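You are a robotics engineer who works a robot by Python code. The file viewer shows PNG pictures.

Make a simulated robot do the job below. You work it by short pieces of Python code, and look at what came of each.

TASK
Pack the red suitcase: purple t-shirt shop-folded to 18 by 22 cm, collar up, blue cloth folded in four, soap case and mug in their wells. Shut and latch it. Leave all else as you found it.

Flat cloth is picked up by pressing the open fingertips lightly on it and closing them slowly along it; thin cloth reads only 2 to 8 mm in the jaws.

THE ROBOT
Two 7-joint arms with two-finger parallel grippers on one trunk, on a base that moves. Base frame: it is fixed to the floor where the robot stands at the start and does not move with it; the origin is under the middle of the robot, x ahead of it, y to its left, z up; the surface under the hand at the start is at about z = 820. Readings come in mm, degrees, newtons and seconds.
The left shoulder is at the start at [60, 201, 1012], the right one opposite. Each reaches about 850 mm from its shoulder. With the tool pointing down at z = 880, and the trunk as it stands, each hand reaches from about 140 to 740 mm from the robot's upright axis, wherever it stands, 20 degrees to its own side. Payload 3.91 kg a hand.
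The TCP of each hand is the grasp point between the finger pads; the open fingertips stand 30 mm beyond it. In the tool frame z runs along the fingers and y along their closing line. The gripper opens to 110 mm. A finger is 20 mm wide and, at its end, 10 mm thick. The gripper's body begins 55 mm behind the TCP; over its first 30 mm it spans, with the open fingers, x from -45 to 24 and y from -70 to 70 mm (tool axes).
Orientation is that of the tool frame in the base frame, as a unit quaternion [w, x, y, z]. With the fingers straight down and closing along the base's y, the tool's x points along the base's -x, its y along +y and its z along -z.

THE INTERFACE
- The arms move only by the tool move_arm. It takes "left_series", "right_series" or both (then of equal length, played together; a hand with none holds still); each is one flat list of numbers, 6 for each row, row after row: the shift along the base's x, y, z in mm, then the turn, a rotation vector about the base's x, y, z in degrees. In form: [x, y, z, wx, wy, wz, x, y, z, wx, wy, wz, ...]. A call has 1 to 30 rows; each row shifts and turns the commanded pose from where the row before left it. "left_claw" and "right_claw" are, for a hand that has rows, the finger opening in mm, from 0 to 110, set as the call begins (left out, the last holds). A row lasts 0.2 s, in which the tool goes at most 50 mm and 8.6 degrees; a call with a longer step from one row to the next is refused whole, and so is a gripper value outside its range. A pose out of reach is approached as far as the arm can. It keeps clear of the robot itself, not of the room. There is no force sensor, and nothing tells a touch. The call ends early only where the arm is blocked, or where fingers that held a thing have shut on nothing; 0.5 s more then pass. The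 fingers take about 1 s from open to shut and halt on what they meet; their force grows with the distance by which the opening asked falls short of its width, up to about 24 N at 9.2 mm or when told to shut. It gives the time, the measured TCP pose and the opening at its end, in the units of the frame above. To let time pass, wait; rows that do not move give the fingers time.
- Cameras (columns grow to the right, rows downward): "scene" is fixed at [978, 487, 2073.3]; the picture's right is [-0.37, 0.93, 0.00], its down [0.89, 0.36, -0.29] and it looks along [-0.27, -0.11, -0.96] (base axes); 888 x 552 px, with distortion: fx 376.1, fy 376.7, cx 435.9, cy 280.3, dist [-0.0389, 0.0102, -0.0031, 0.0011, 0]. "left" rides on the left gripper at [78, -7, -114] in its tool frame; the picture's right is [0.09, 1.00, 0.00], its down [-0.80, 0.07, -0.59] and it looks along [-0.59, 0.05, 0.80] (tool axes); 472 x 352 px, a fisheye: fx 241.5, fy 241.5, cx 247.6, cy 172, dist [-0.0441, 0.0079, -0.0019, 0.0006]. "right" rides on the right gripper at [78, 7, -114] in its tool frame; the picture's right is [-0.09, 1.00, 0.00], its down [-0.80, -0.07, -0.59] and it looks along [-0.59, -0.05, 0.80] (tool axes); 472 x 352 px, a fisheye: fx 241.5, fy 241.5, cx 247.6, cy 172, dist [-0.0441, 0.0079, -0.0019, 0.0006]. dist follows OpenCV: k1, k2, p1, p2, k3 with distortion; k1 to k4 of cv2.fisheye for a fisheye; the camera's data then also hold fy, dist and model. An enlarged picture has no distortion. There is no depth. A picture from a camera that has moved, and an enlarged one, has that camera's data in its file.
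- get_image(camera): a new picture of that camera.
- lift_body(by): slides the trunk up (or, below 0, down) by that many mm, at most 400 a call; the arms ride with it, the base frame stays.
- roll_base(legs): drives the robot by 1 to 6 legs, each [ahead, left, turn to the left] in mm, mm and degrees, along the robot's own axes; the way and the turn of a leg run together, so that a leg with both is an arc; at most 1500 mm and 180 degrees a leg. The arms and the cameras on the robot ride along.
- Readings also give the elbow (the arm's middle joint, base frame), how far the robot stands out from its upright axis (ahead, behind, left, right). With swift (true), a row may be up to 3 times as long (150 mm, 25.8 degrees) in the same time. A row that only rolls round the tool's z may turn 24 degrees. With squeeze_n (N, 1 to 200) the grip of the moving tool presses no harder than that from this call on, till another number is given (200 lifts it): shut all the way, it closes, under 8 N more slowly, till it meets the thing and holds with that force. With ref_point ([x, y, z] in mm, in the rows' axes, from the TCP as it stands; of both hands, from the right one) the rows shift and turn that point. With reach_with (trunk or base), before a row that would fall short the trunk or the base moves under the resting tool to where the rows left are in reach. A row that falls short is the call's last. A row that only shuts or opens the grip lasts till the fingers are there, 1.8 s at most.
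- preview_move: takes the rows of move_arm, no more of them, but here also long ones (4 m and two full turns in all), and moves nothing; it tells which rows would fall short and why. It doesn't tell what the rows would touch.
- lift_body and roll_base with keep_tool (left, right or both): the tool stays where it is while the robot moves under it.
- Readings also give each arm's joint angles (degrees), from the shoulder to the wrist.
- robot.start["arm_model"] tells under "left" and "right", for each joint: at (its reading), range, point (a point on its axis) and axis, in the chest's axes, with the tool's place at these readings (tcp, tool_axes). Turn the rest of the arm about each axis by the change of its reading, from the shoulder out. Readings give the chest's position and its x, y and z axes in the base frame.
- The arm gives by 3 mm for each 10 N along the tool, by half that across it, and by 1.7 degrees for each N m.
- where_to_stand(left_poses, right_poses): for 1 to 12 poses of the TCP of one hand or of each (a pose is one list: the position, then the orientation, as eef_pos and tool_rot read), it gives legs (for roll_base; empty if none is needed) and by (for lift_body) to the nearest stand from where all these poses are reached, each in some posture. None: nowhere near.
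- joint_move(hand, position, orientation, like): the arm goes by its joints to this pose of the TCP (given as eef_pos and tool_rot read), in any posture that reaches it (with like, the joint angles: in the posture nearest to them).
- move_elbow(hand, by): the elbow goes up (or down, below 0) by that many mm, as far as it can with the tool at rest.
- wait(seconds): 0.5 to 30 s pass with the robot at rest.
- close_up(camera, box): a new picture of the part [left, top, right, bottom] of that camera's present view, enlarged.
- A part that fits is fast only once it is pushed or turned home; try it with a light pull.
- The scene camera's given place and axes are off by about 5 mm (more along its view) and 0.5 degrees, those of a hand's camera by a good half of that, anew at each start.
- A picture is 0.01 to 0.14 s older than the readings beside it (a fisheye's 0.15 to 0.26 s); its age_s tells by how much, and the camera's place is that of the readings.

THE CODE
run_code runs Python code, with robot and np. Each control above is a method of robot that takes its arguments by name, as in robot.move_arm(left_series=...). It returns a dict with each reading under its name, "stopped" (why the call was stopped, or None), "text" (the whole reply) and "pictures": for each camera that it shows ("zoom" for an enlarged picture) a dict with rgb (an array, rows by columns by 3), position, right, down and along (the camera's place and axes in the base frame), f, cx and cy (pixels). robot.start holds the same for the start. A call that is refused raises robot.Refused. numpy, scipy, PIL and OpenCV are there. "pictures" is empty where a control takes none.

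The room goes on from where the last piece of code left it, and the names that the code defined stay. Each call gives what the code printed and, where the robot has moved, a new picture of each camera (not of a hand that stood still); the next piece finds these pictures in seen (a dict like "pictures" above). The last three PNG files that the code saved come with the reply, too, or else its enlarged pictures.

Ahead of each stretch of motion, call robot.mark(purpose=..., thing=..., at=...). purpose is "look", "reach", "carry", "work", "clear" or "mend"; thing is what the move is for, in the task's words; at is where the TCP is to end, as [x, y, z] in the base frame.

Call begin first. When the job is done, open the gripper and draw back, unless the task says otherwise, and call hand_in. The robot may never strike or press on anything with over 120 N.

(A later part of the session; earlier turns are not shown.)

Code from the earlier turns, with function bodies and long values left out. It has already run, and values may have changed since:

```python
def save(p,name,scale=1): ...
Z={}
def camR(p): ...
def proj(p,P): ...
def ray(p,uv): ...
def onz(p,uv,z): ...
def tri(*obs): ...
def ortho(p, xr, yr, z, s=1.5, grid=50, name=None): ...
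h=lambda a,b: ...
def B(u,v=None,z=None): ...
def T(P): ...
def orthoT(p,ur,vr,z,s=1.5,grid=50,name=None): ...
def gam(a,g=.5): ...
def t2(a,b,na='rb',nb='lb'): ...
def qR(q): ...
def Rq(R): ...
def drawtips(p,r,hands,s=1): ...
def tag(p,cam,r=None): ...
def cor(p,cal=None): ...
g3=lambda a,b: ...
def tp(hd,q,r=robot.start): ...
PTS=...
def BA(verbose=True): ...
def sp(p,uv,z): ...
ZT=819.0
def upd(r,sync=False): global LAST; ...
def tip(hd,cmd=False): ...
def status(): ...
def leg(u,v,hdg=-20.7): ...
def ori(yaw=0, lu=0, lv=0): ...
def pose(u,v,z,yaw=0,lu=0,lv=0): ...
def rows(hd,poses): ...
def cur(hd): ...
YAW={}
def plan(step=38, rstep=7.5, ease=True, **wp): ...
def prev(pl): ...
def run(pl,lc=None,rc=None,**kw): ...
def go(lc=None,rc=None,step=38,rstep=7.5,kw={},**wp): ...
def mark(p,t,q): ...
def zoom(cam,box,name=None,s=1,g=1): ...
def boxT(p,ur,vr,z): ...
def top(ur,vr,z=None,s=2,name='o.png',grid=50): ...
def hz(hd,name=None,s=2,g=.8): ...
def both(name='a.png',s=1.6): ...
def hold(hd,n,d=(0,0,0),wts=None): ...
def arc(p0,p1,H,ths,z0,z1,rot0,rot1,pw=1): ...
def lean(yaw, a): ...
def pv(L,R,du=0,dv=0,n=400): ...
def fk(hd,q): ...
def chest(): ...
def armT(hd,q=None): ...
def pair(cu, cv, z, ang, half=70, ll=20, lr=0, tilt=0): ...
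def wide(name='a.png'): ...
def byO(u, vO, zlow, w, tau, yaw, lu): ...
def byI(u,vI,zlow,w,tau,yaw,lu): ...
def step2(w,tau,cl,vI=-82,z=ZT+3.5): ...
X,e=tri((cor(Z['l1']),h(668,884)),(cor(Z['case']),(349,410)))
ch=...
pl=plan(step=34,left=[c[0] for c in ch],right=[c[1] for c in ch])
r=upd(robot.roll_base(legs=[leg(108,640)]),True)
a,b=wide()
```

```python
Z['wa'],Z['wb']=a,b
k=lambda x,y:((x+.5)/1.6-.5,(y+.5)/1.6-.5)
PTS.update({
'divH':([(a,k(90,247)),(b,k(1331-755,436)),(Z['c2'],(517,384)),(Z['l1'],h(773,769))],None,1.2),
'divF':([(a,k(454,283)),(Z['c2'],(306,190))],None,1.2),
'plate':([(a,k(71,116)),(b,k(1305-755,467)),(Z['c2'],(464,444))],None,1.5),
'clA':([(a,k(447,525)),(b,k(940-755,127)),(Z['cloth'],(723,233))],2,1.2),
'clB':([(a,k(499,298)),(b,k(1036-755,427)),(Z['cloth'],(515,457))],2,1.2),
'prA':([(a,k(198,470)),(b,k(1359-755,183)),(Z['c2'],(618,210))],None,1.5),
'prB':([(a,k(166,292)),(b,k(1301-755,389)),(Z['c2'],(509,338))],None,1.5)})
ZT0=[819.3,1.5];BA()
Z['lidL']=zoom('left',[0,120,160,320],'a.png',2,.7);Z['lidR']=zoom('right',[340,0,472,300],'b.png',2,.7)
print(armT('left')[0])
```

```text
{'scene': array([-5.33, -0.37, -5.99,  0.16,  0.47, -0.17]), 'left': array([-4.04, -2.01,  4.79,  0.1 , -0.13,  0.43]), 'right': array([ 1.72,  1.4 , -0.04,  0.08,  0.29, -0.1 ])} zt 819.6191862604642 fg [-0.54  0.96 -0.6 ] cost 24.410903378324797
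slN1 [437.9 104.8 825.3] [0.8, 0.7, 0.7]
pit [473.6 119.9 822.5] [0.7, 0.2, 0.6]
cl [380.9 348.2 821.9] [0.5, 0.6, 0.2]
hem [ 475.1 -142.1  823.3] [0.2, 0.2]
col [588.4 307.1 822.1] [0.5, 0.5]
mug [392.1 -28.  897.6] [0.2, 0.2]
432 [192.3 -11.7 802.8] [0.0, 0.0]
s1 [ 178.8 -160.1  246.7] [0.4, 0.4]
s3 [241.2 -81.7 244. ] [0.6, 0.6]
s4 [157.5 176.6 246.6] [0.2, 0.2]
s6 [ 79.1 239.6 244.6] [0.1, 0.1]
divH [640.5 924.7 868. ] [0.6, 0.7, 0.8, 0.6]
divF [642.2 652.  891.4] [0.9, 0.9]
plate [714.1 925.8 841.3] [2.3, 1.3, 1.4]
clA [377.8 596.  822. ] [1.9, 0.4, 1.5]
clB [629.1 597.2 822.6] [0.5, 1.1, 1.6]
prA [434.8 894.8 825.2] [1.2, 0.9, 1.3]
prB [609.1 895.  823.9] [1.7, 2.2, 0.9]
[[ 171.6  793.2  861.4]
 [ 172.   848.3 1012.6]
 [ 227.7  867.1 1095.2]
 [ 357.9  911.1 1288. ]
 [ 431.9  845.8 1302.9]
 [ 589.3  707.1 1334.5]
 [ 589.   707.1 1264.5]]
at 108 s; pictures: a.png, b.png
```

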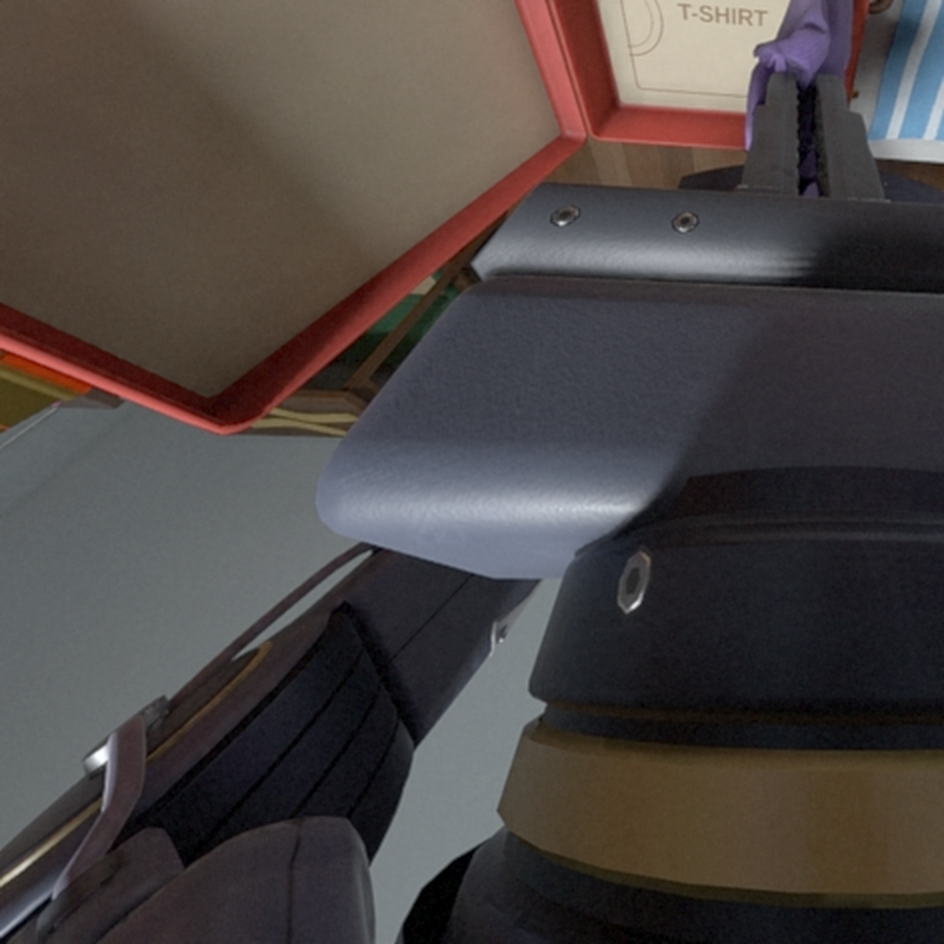

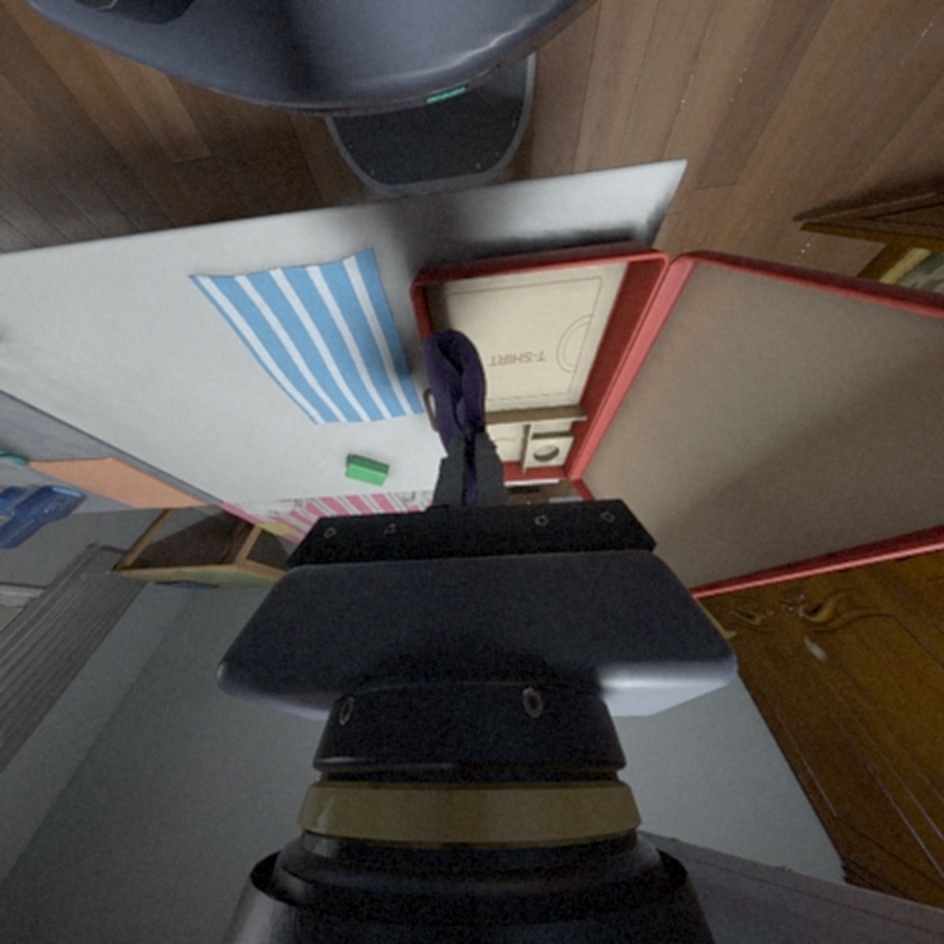

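```python
X,e=tri((cor(Z['lidL']),h(222,433)),(cor(Z['latch']),(583,44)));print('lid top near',T(X),e)
LIDTOP=T(X)
def lidclear(hd):
    pts,P,R=armT(hd);a=np.array([933,899.]);b=LIDTOP[1:]
    g=np.array([[u,*(a+(b-a)*t+np.array([np.cos(.25),-np.sin(.25)])*d)] for u in np.linspace(405,818,22) for t in np.linspace(0,1,15) for d in (0,40)])
    s=np.vstack([np.linspace(pts[i],pts[j],12) for i,j in((1,3),(3,5))]+[np.linspace(pts[5],P,8)])
    d=np.linalg.norm(s[:,None]-g[None],axis=2).min(1);print(hd,'elbow',pts[3],'axis-to-lid min %.0f at'%d.min(),s[d.argmin()])
YAW.update(left=-180,right=0)
ch=[pair(521,698,ZT+225,-180,67,0,17),pair(521,697,ZT+170,-180,67,0,17),pair(521,718,ZT+140,-180,67,0,17),pair(521,756,ZT+104,-180,67,0,17)]
fin=[pair(521,796,ZT+62,-180,67,0,17),pair(521,836,ZT+20,-180,67,0,17)]
prev(plan(left=[c[0] for c in ch+fin],right=[c[1] for c in ch+fin]))
pl=plan(step=28,left=[c[0] for c in ch],right=[c[1] for c in ch]);r=prev(pl)
if 'every row' in r['text']: run(pl)
status();lidclear('left');wide();p=top((380,700),(600,960),z=ZT+14,s=2.2)
```

```text
lid top near [ 410.3  987.6 1175.3] [3.1, 3.1]
10 rows: every row is in reach
9 rows: every row is in reach
t 110.7 stopped None
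left tip [588.2 757.  922.1] cmd [588. 756. 923.] dR 0.2 w 7.2 q [2.9, 35.6, 29.9, 92.7, -38.2, 69.5, -138.0]
right tip [453.7 757.1 922.5] cmd [454. 756. 923.] dR 0.3 w 5.9 q [-52.4, 38.4, 7.7, 103.9, -38.4, 53.2, 83.1]
base [113.2 647.7] -21.1 chest z 1012.5
left elbow [ 369.5  951.6 1267.2] axis-to-lid min 98 at [ 351.6  942.3 1244.1]
at 111 s; pictures: scene, right, left, a.png, o.png
```

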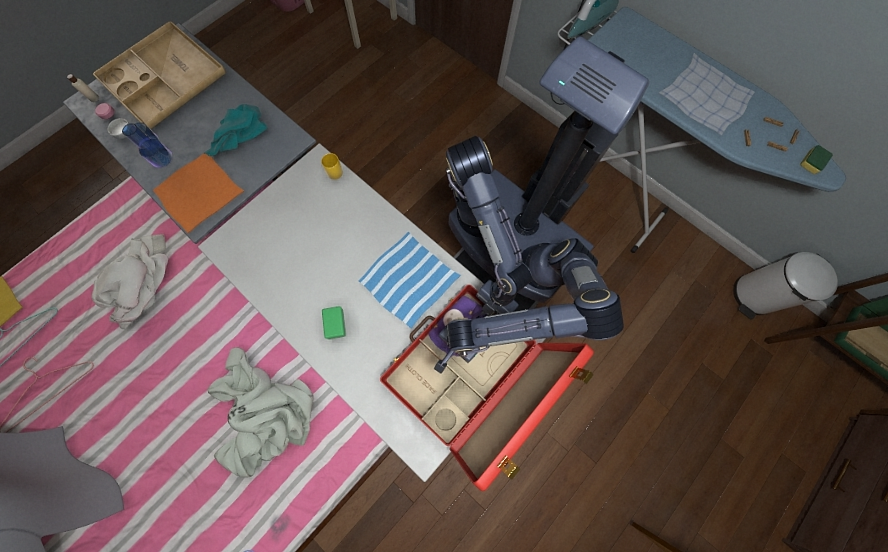

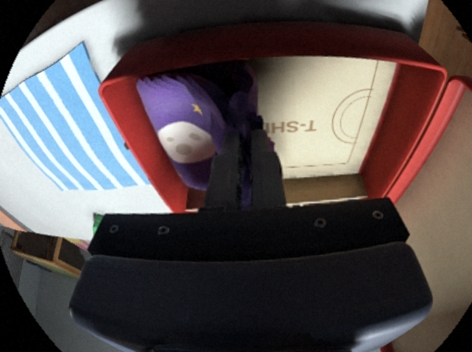

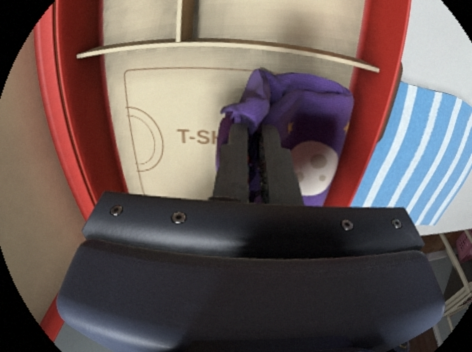

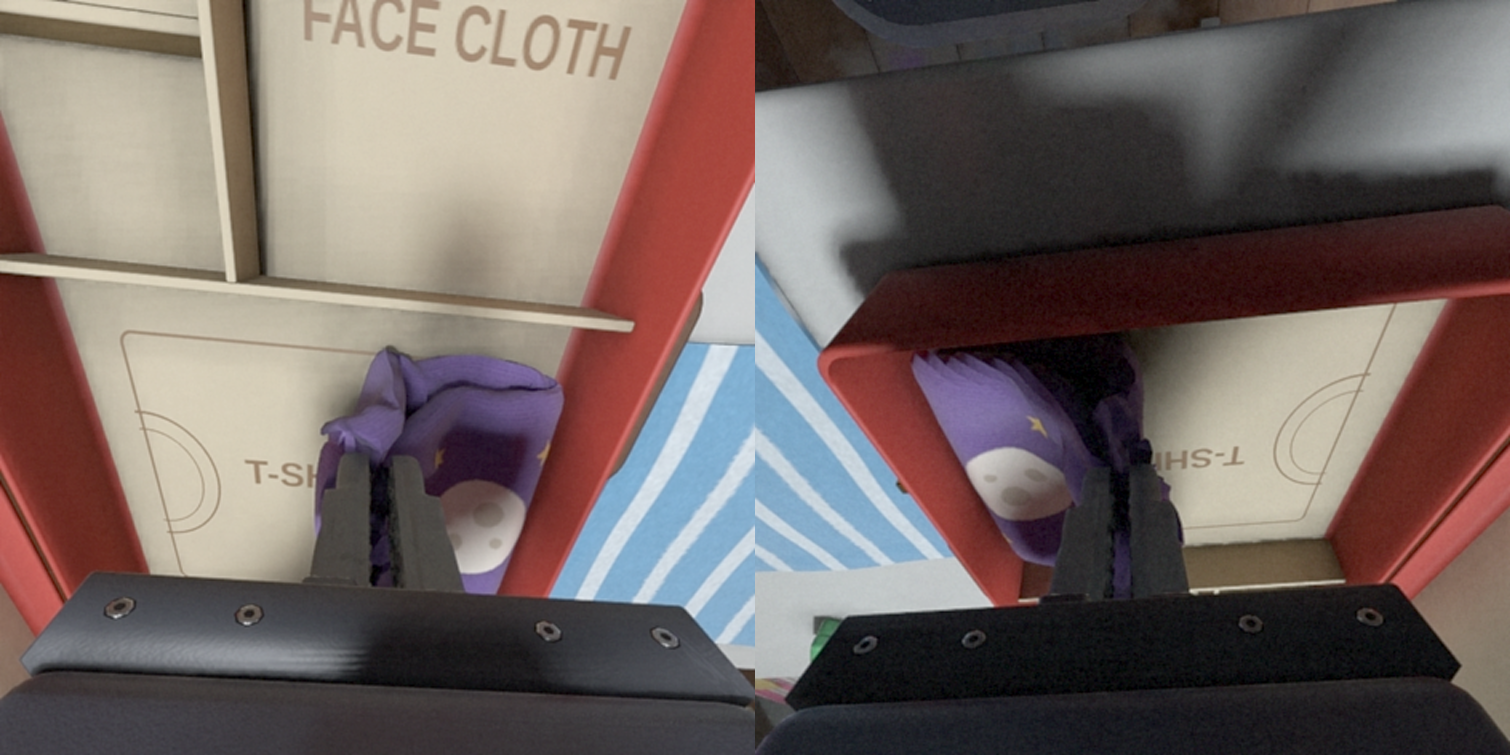

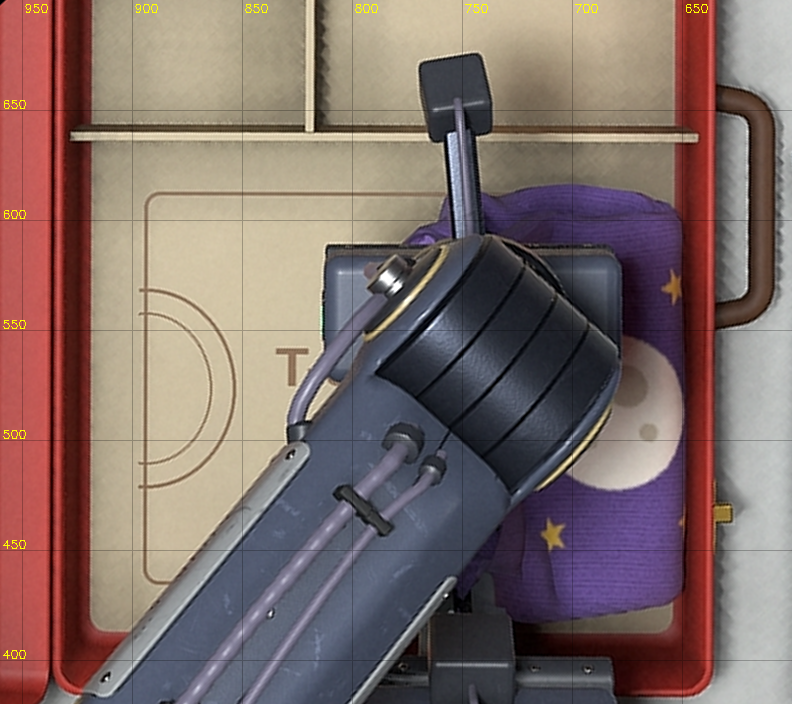

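```python
r=upd(robot.lift_body(by=90,keep_tool='both'),True);status();lidclear('left')
ch=[pair(524,792,ZT+70,-180,67,0,17),pair(526,815,ZT+46,-180,67,0,17)]
pl=plan(step=26,left=[c[0] for c in ch],right=[c[1] for c in ch]);r=prev(pl)
if 'every row' in r['text']: run(pl)
status();lidclear('left');wide();p=top((380,700),(600,960),z=ZT+14,s=2.2)
```

```text
t 112.9 stopped None
left tip [588.3 756.7 922.3] cmd [588.3 756.7 922.3] dR 0.0 w 7.2 q [4.1, 43.7, 25.7, 97.7, -45.4, 57.5, -133.1]
right tip [454.1 756.8 922.4] cmd [454.1 756.8 922.4] dR 0.0 w 5.9 q [-53.5, 48.7, 2.7, 108.5, -46.6, 39.4, 93.0]
base [113.2 647.7] -21.0 chest z 1102.2
left elbow [ 406.1  947.3 1325.9] axis-to-lid min 128 at [ 342.3  920.5 1264.9]
5 rows: every row is in reach
t 114.4 stopped None
left tip [592.6 815.4 865.7] cmd [593. 815. 865.] dR 0.3 w 7.2 q [11.9, 46.6, 21.9, 99.7, -49.9, 49.6, -138.0]
right tip [458.8 815.4 865.2] cmd [459. 815. 865.] dR 0.3 w 5.9 q [-56.7, 62.6, 1.5, 97.5, -47.1, 37.3, 96.0]
base [113.2 647.6] -21.1 chest z 1102.2
left elbow [ 413.7  975.5 1302.8] axis-to-lid min 89 at [ 478.1  917.5 1229.5]
at 114 s; pictures: scene, right, left, a.png, o.png
```

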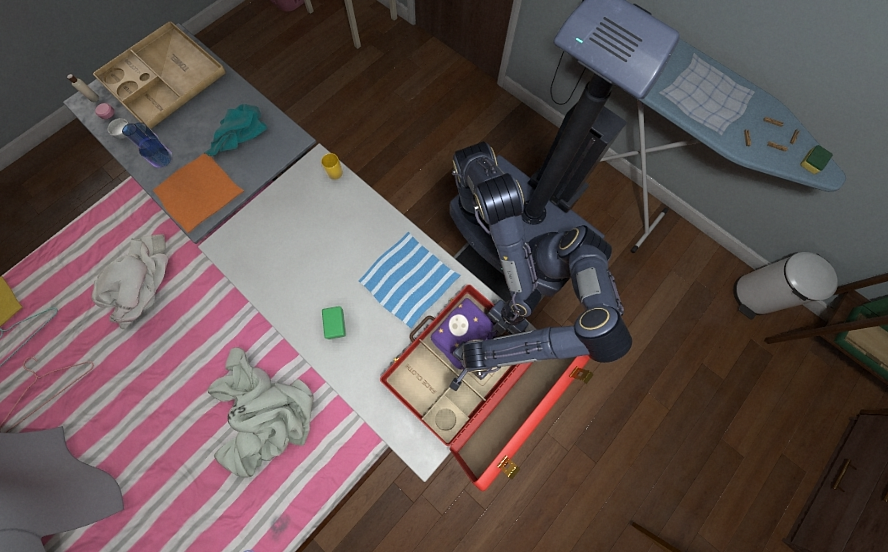

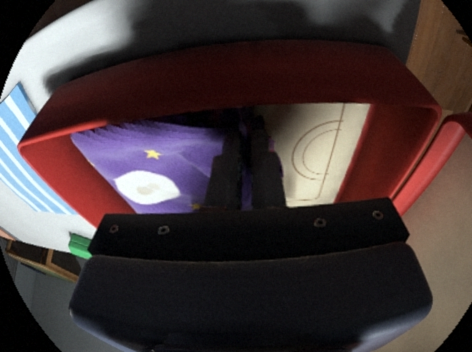

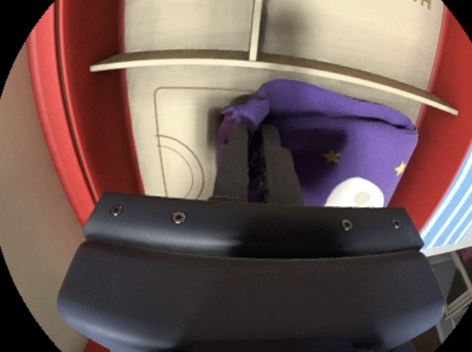

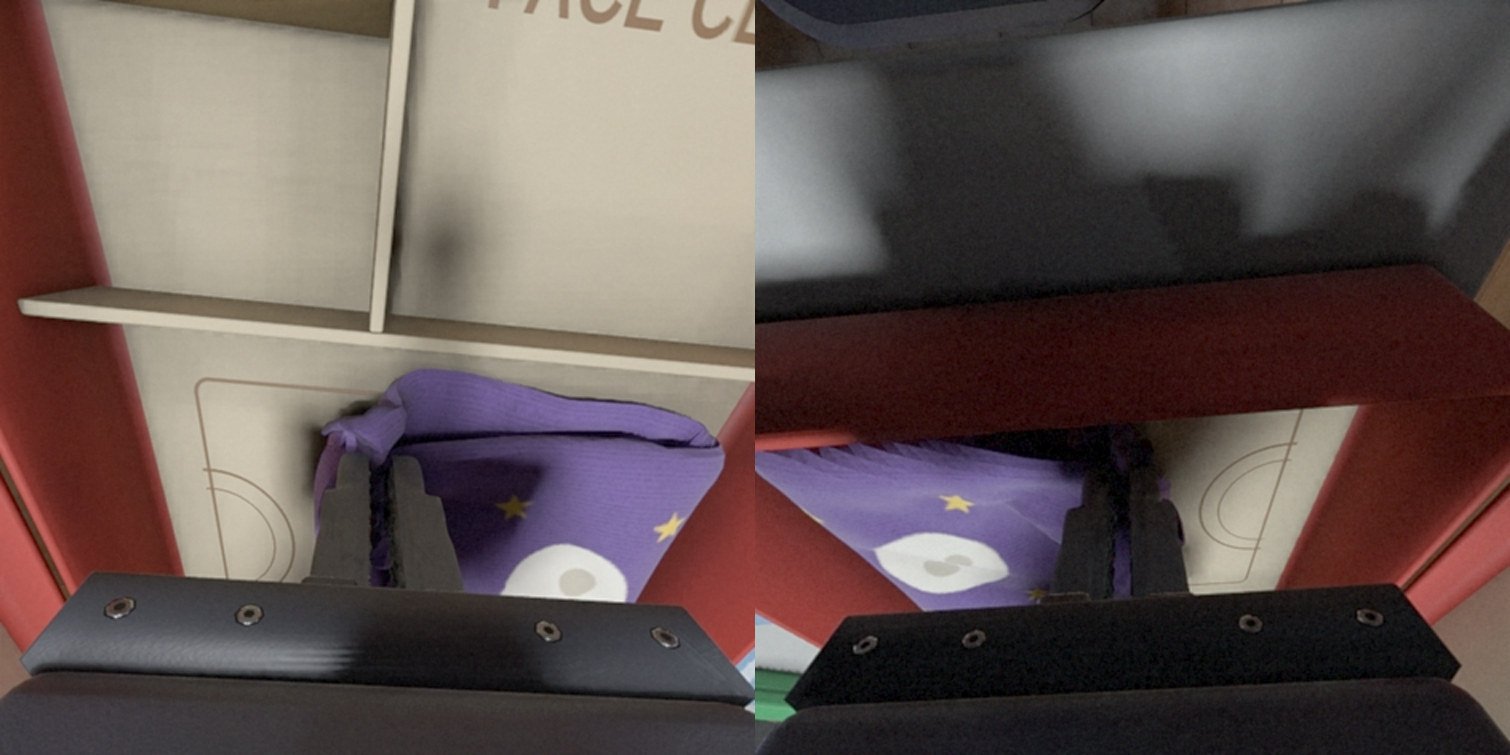

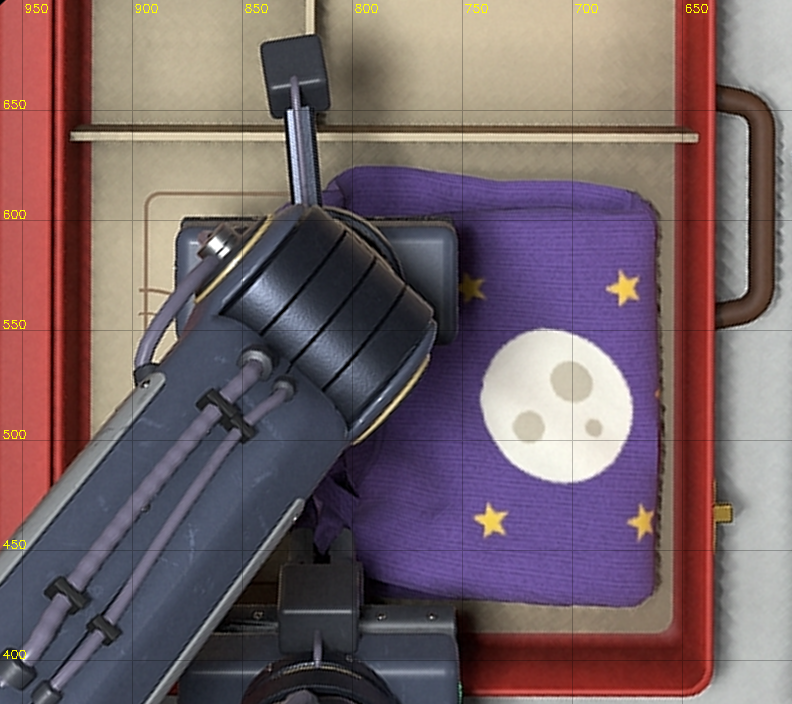

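```python
r=upd(robot.move_elbow(hand='left',by=24));print(r['stopped']);lidclear('left');status()
ch=[pair(525,832,ZT+32,-180,67,0,16),pair(524,843,ZT+22,-180,67,0,15)]
pl=plan(step=14,left=[c[0] for c in ch],right=[c[1] for c in ch]);r=prev(pl)
if 'every row' in r['text']: run(pl)
status();lidclear('left');wide();p=top((380,700),(600,960),z=ZT+14,s=2.2)
```

```text
None
left elbow [ 410.9  941.9 1323.7] axis-to-lid min 114 at [ 492.5  884.3 1223. ]
t 115.3 stopped None
left tip [592.7 815.3 866.1] cmd [593. 815. 865.] dR 0.2 w 7.2 q [3.0, 44.8, 9.6, 99.7, -39.8, 44.5, -144.8]
right tip [458.6 815.1 865.4] cmd [459. 815. 865.] dR 0.4 w 5.9 q [-56.7, 62.7, 1.5, 97.4, -47.1, 37.3, 96.0]
base [113.2 647.7] -21.0 chest z 1102.8
4 rows: every row is in reach
t 116.5 stopped None
left tip [590.7 842.1 842.3] cmd [591. 843. 841.] dR 0.4 w 7.4 q [6.8, 46.3, 8.4, 100.3, -41.6, 41.1, -147.0]
right tip [456.9 843.  841.4] cmd [457. 843. 841.] dR 0.5 w 6.0 q [-56.1, 68.5, 3.1, 91.0, -45.4, 38.2, 94.5]
base [113.2 647.6] -21.1 chest z 1102.8
left elbow [ 416.   955.3 1312.1] axis-to-lid min 89 at [ 494.5  904.  1205.7]
at 117 s; pictures: scene, right, left, a.png, o.png
```

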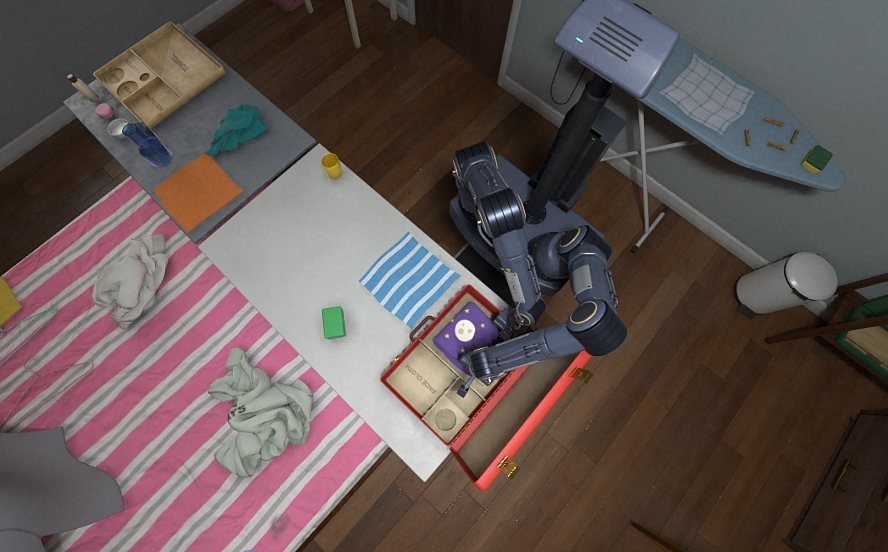

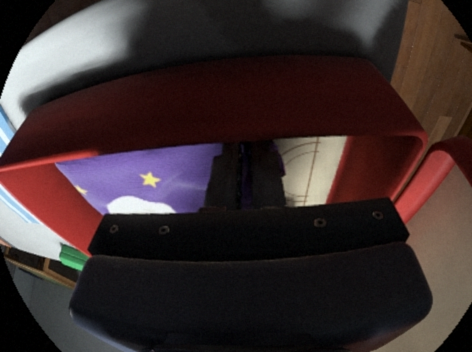

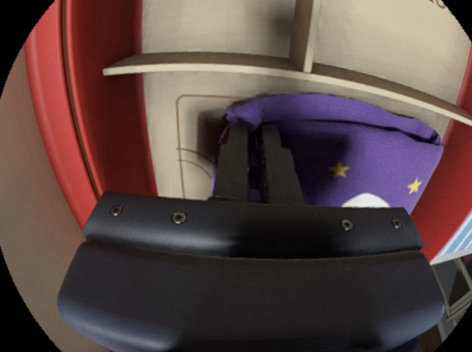

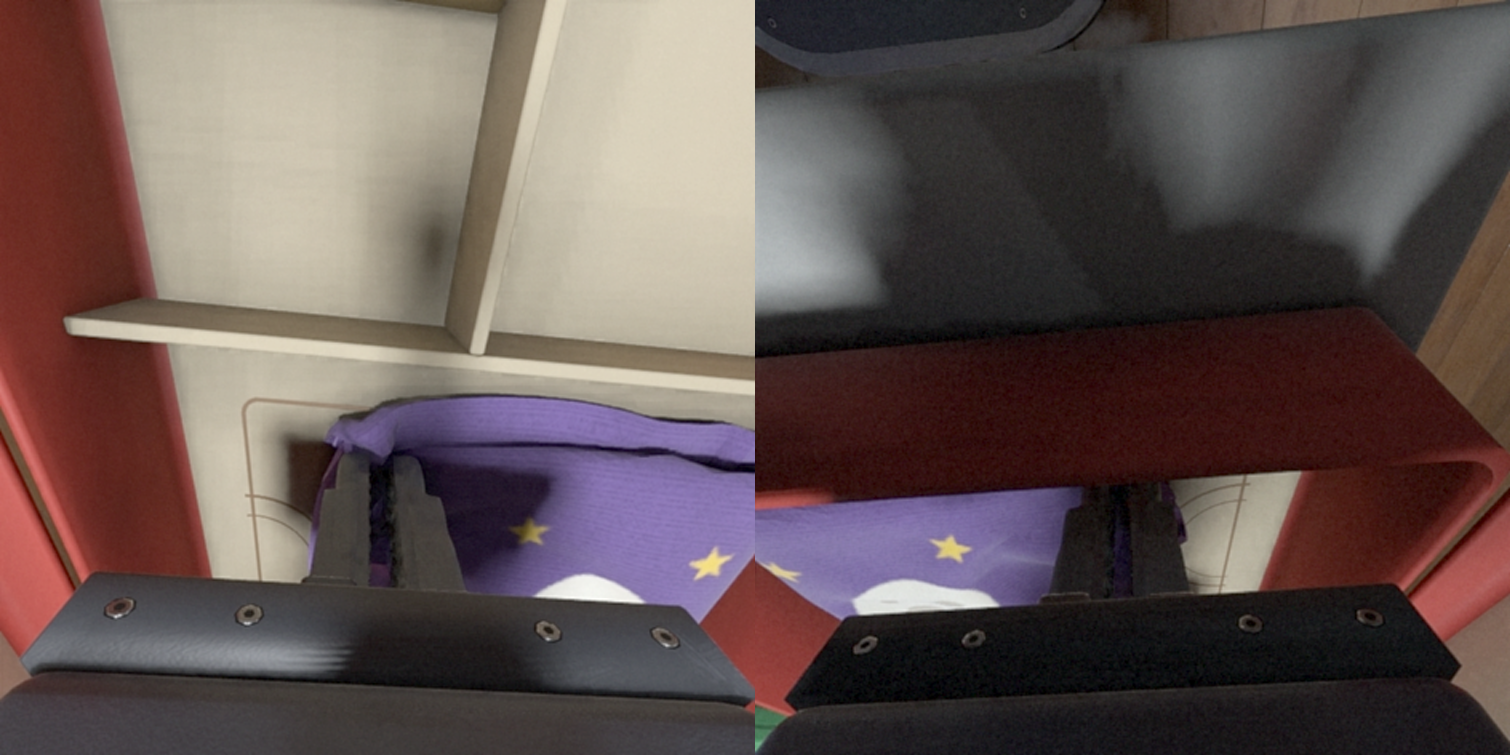

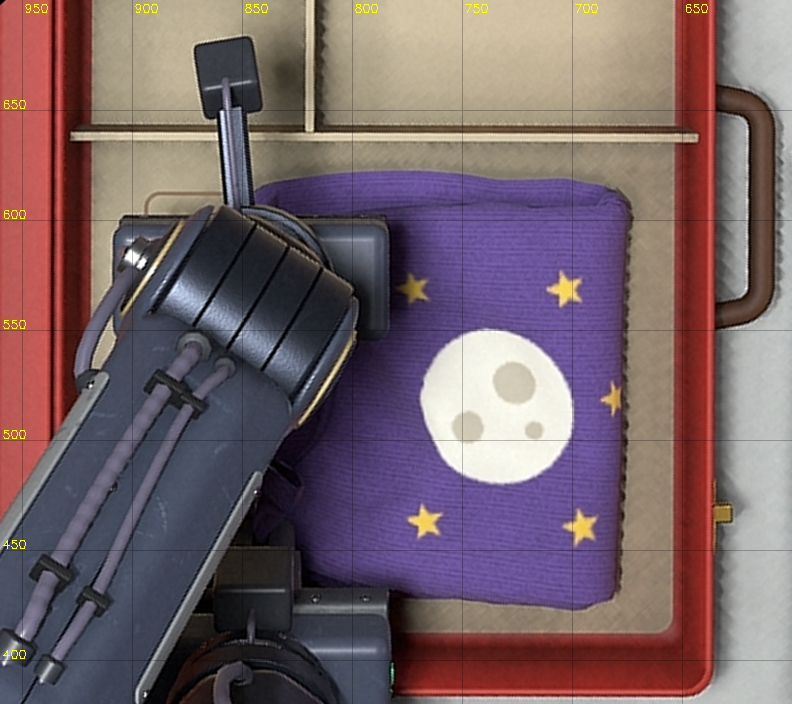

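```python
mark('clear','purple t-shirt',[524,868,ZT+20])
go(step=6,rstep=3,left=[[590,843,ZT+14.5,-180,0,2]],right=[[458,843,ZT+16.5,0,-12,2]]);status()
run(dict(left=hold('left',2,(0,10,0),[.3,.7]),right=hold('right',2,(0,10,0),[.3,.7])),27,27)
run(dict(left=hold('left',2,(0,11,0),[.3,.7]),right=hold('right',2,(0,11,0),[.3,.7])),49,49)
status();lidclear('left');both();p=top((380,700),(600,960),z=ZT+14,s=2.2)
```

```text
t 117.3 stopped None
left tip [589.9 843.5 836.2] cmd [590.  843.  833.5] dR 0.4 w 7.8 q [9.1, 46.7, 9.4, 100.3, -40.8, 39.7, -149.0]
right tip [457.9 843.3 837.5] cmd [458.  843.  835.5] dR 0.4 w 6.0 q [-53.5, 70.0, 5.5, 87.7, -42.9, 42.4, 90.5]
base [113.2 647.7] -21.0 chest z 1102.9
t 119.3 stopped None
left tip [589.7 863.6 834.4] cmd [590.  864.  833.5] dR 0.6 w 49.1 q [12.2, 46.0, 9.9, 100.1, -40.5, 39.8, -152.2]
right tip [457.8 864.  836.2] cmd [458.  864.  835.5] dR 0.2 w 49.1 q [-54.4, 72.5, 6.4, 82.9, -41.6, 45.1, 89.4]
base [113.2 647.6] -21.1 chest z 1102.7
left elbow [ 411.1  977.2 1305.4] axis-to-lid min 62 at [ 491.7  930.2 1198.6]
at 119 s; pictures: scene, right, left, a.png, o.png
```

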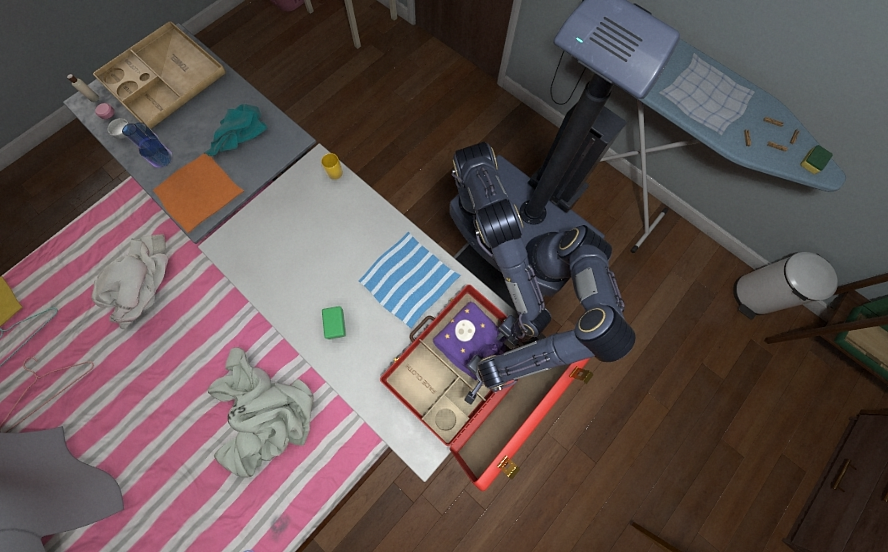

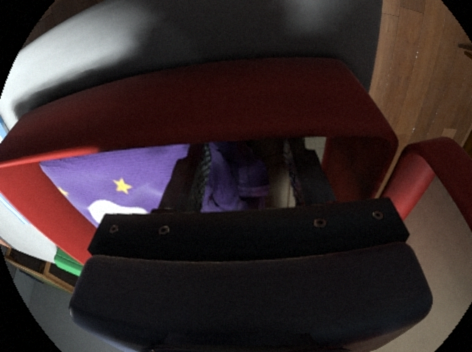

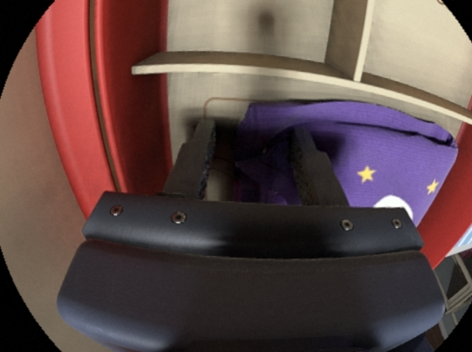

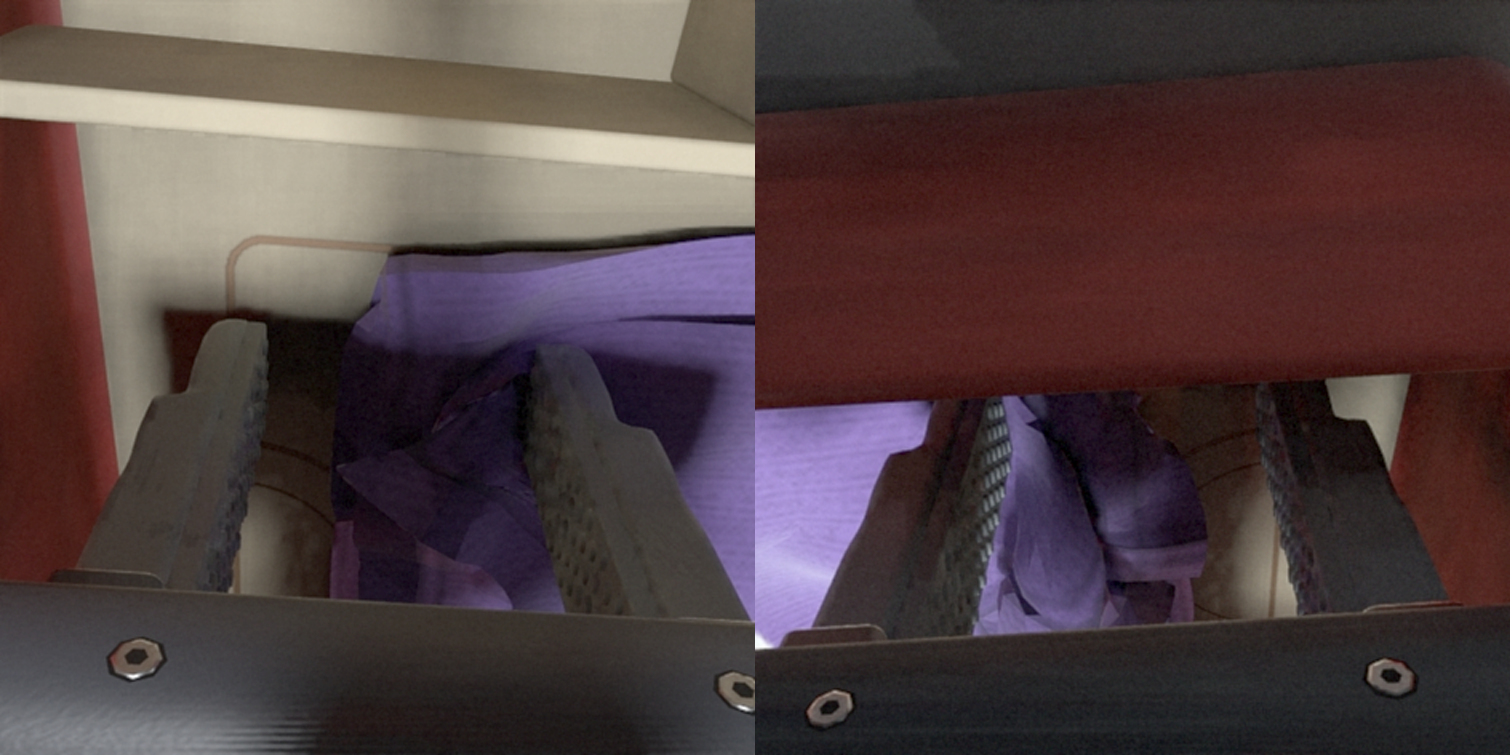

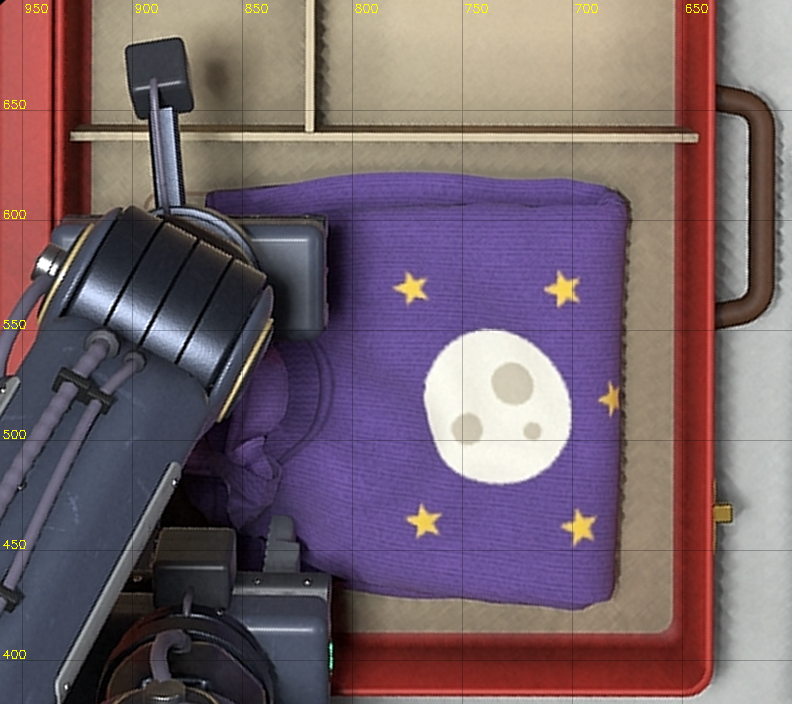

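```python
mark('clear','purple t-shirt',[590,790,ZT+120])
pl=plan(step=26,left=[[590,863,ZT+45,-180,0,0],[592,835,ZT+95,-178,0,-3],[594,775,ZT+125,-175,0,-6]],right=[[458,863,ZT+47,0,-12,0],[456,835,ZT+97,0,-14,-3],[452,770,ZT+127,0,-16,-6]]);r=prev(pl)
if 'every row' in r['text']: run(pl)
status();lidclear('left');p=top((380,700),(600,960),z=ZT+14,s=2.2)
a=zoom('left',[60,20,330,210],'a.png',2,.7)
```

```text
8 rows: every row is in reach
t 121.4 stopped None
left tip [593.9 775.4 944.9] cmd [594. 775. 944.] dR 0.1 w 49.0 q [-7.3, 40.2, 11.5, 95.3, -38.3, 59.8, -133.9]
right tip [451.6 769.8 946.3] cmd [452. 770. 946.] dR 0.4 w 49.1 q [-50.9, 44.3, 5.3, 109.9, -45.1, 36.0, 90.6]
base [113.2 647.7] -21.0 chest z 1102.2
left elbow [ 389.3  910.2 1354.2] axis-to-lid min 163 at [ 310.4  887.9 1262.6]
at 121 s; pictures: scene, right, left, o.png, a.png
```

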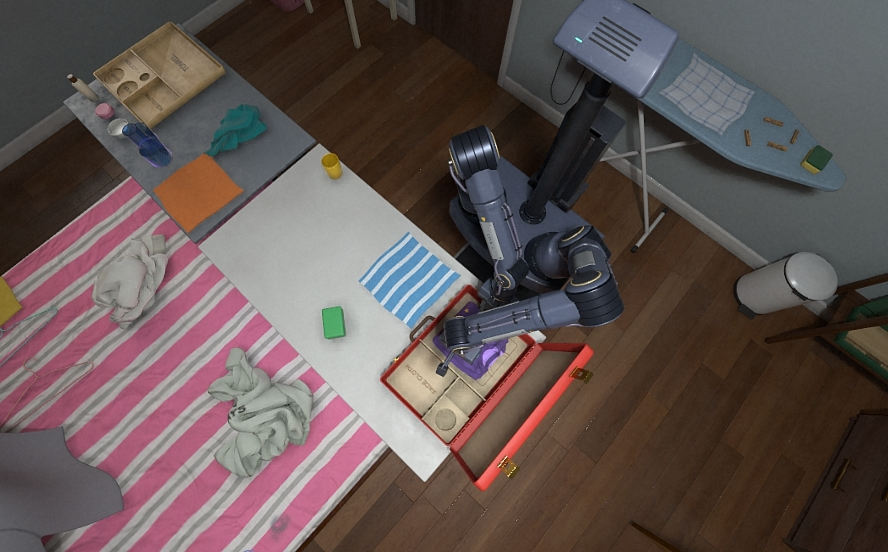

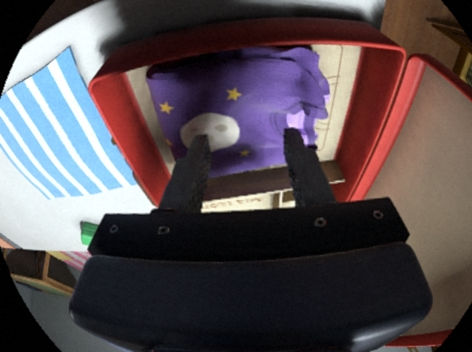

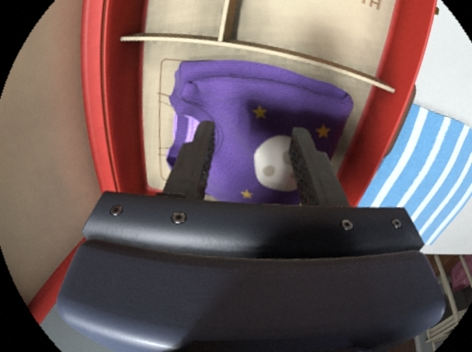

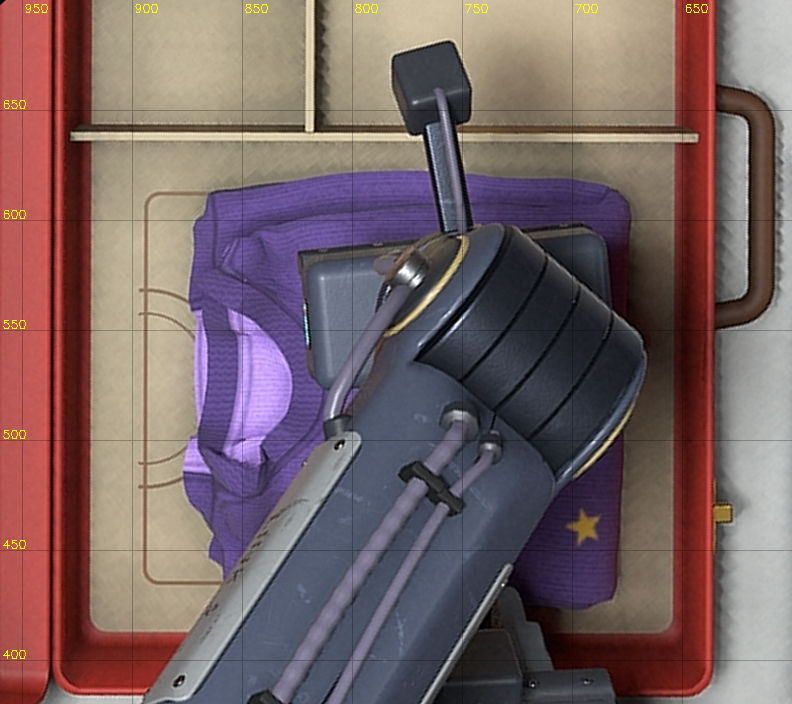

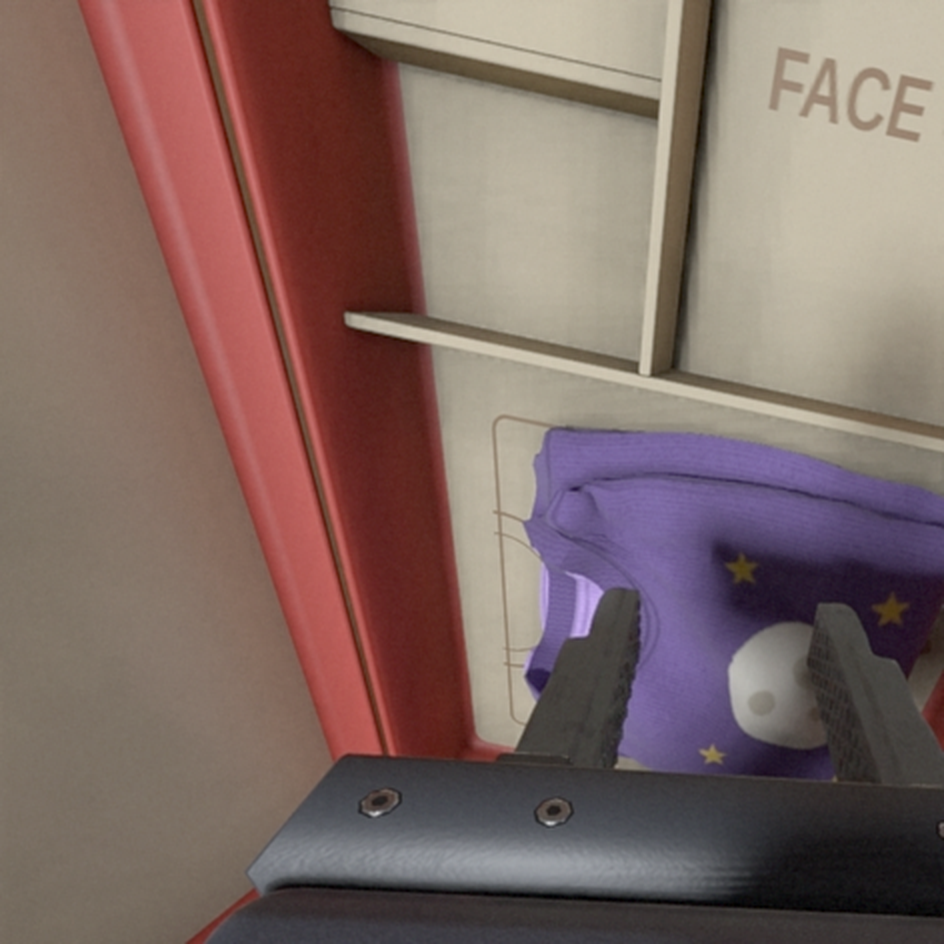

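```python
b=zoom('right',[230,30,370,170],'b.png',2,.6)
a=zoom('left',[140,40,250,190],'a.png',2,.6)
save(np.hstack([gam(orthoT(cor(b),(400,640),(740,930),ZT+14,3.5,20),.7),gam(orthoT(cor(a),(400,640),(740,930),ZT+14,3.5,20),.7)]),'o.png')
```

```text
at 121 s; pictures: b.png, a.png, o.png
```

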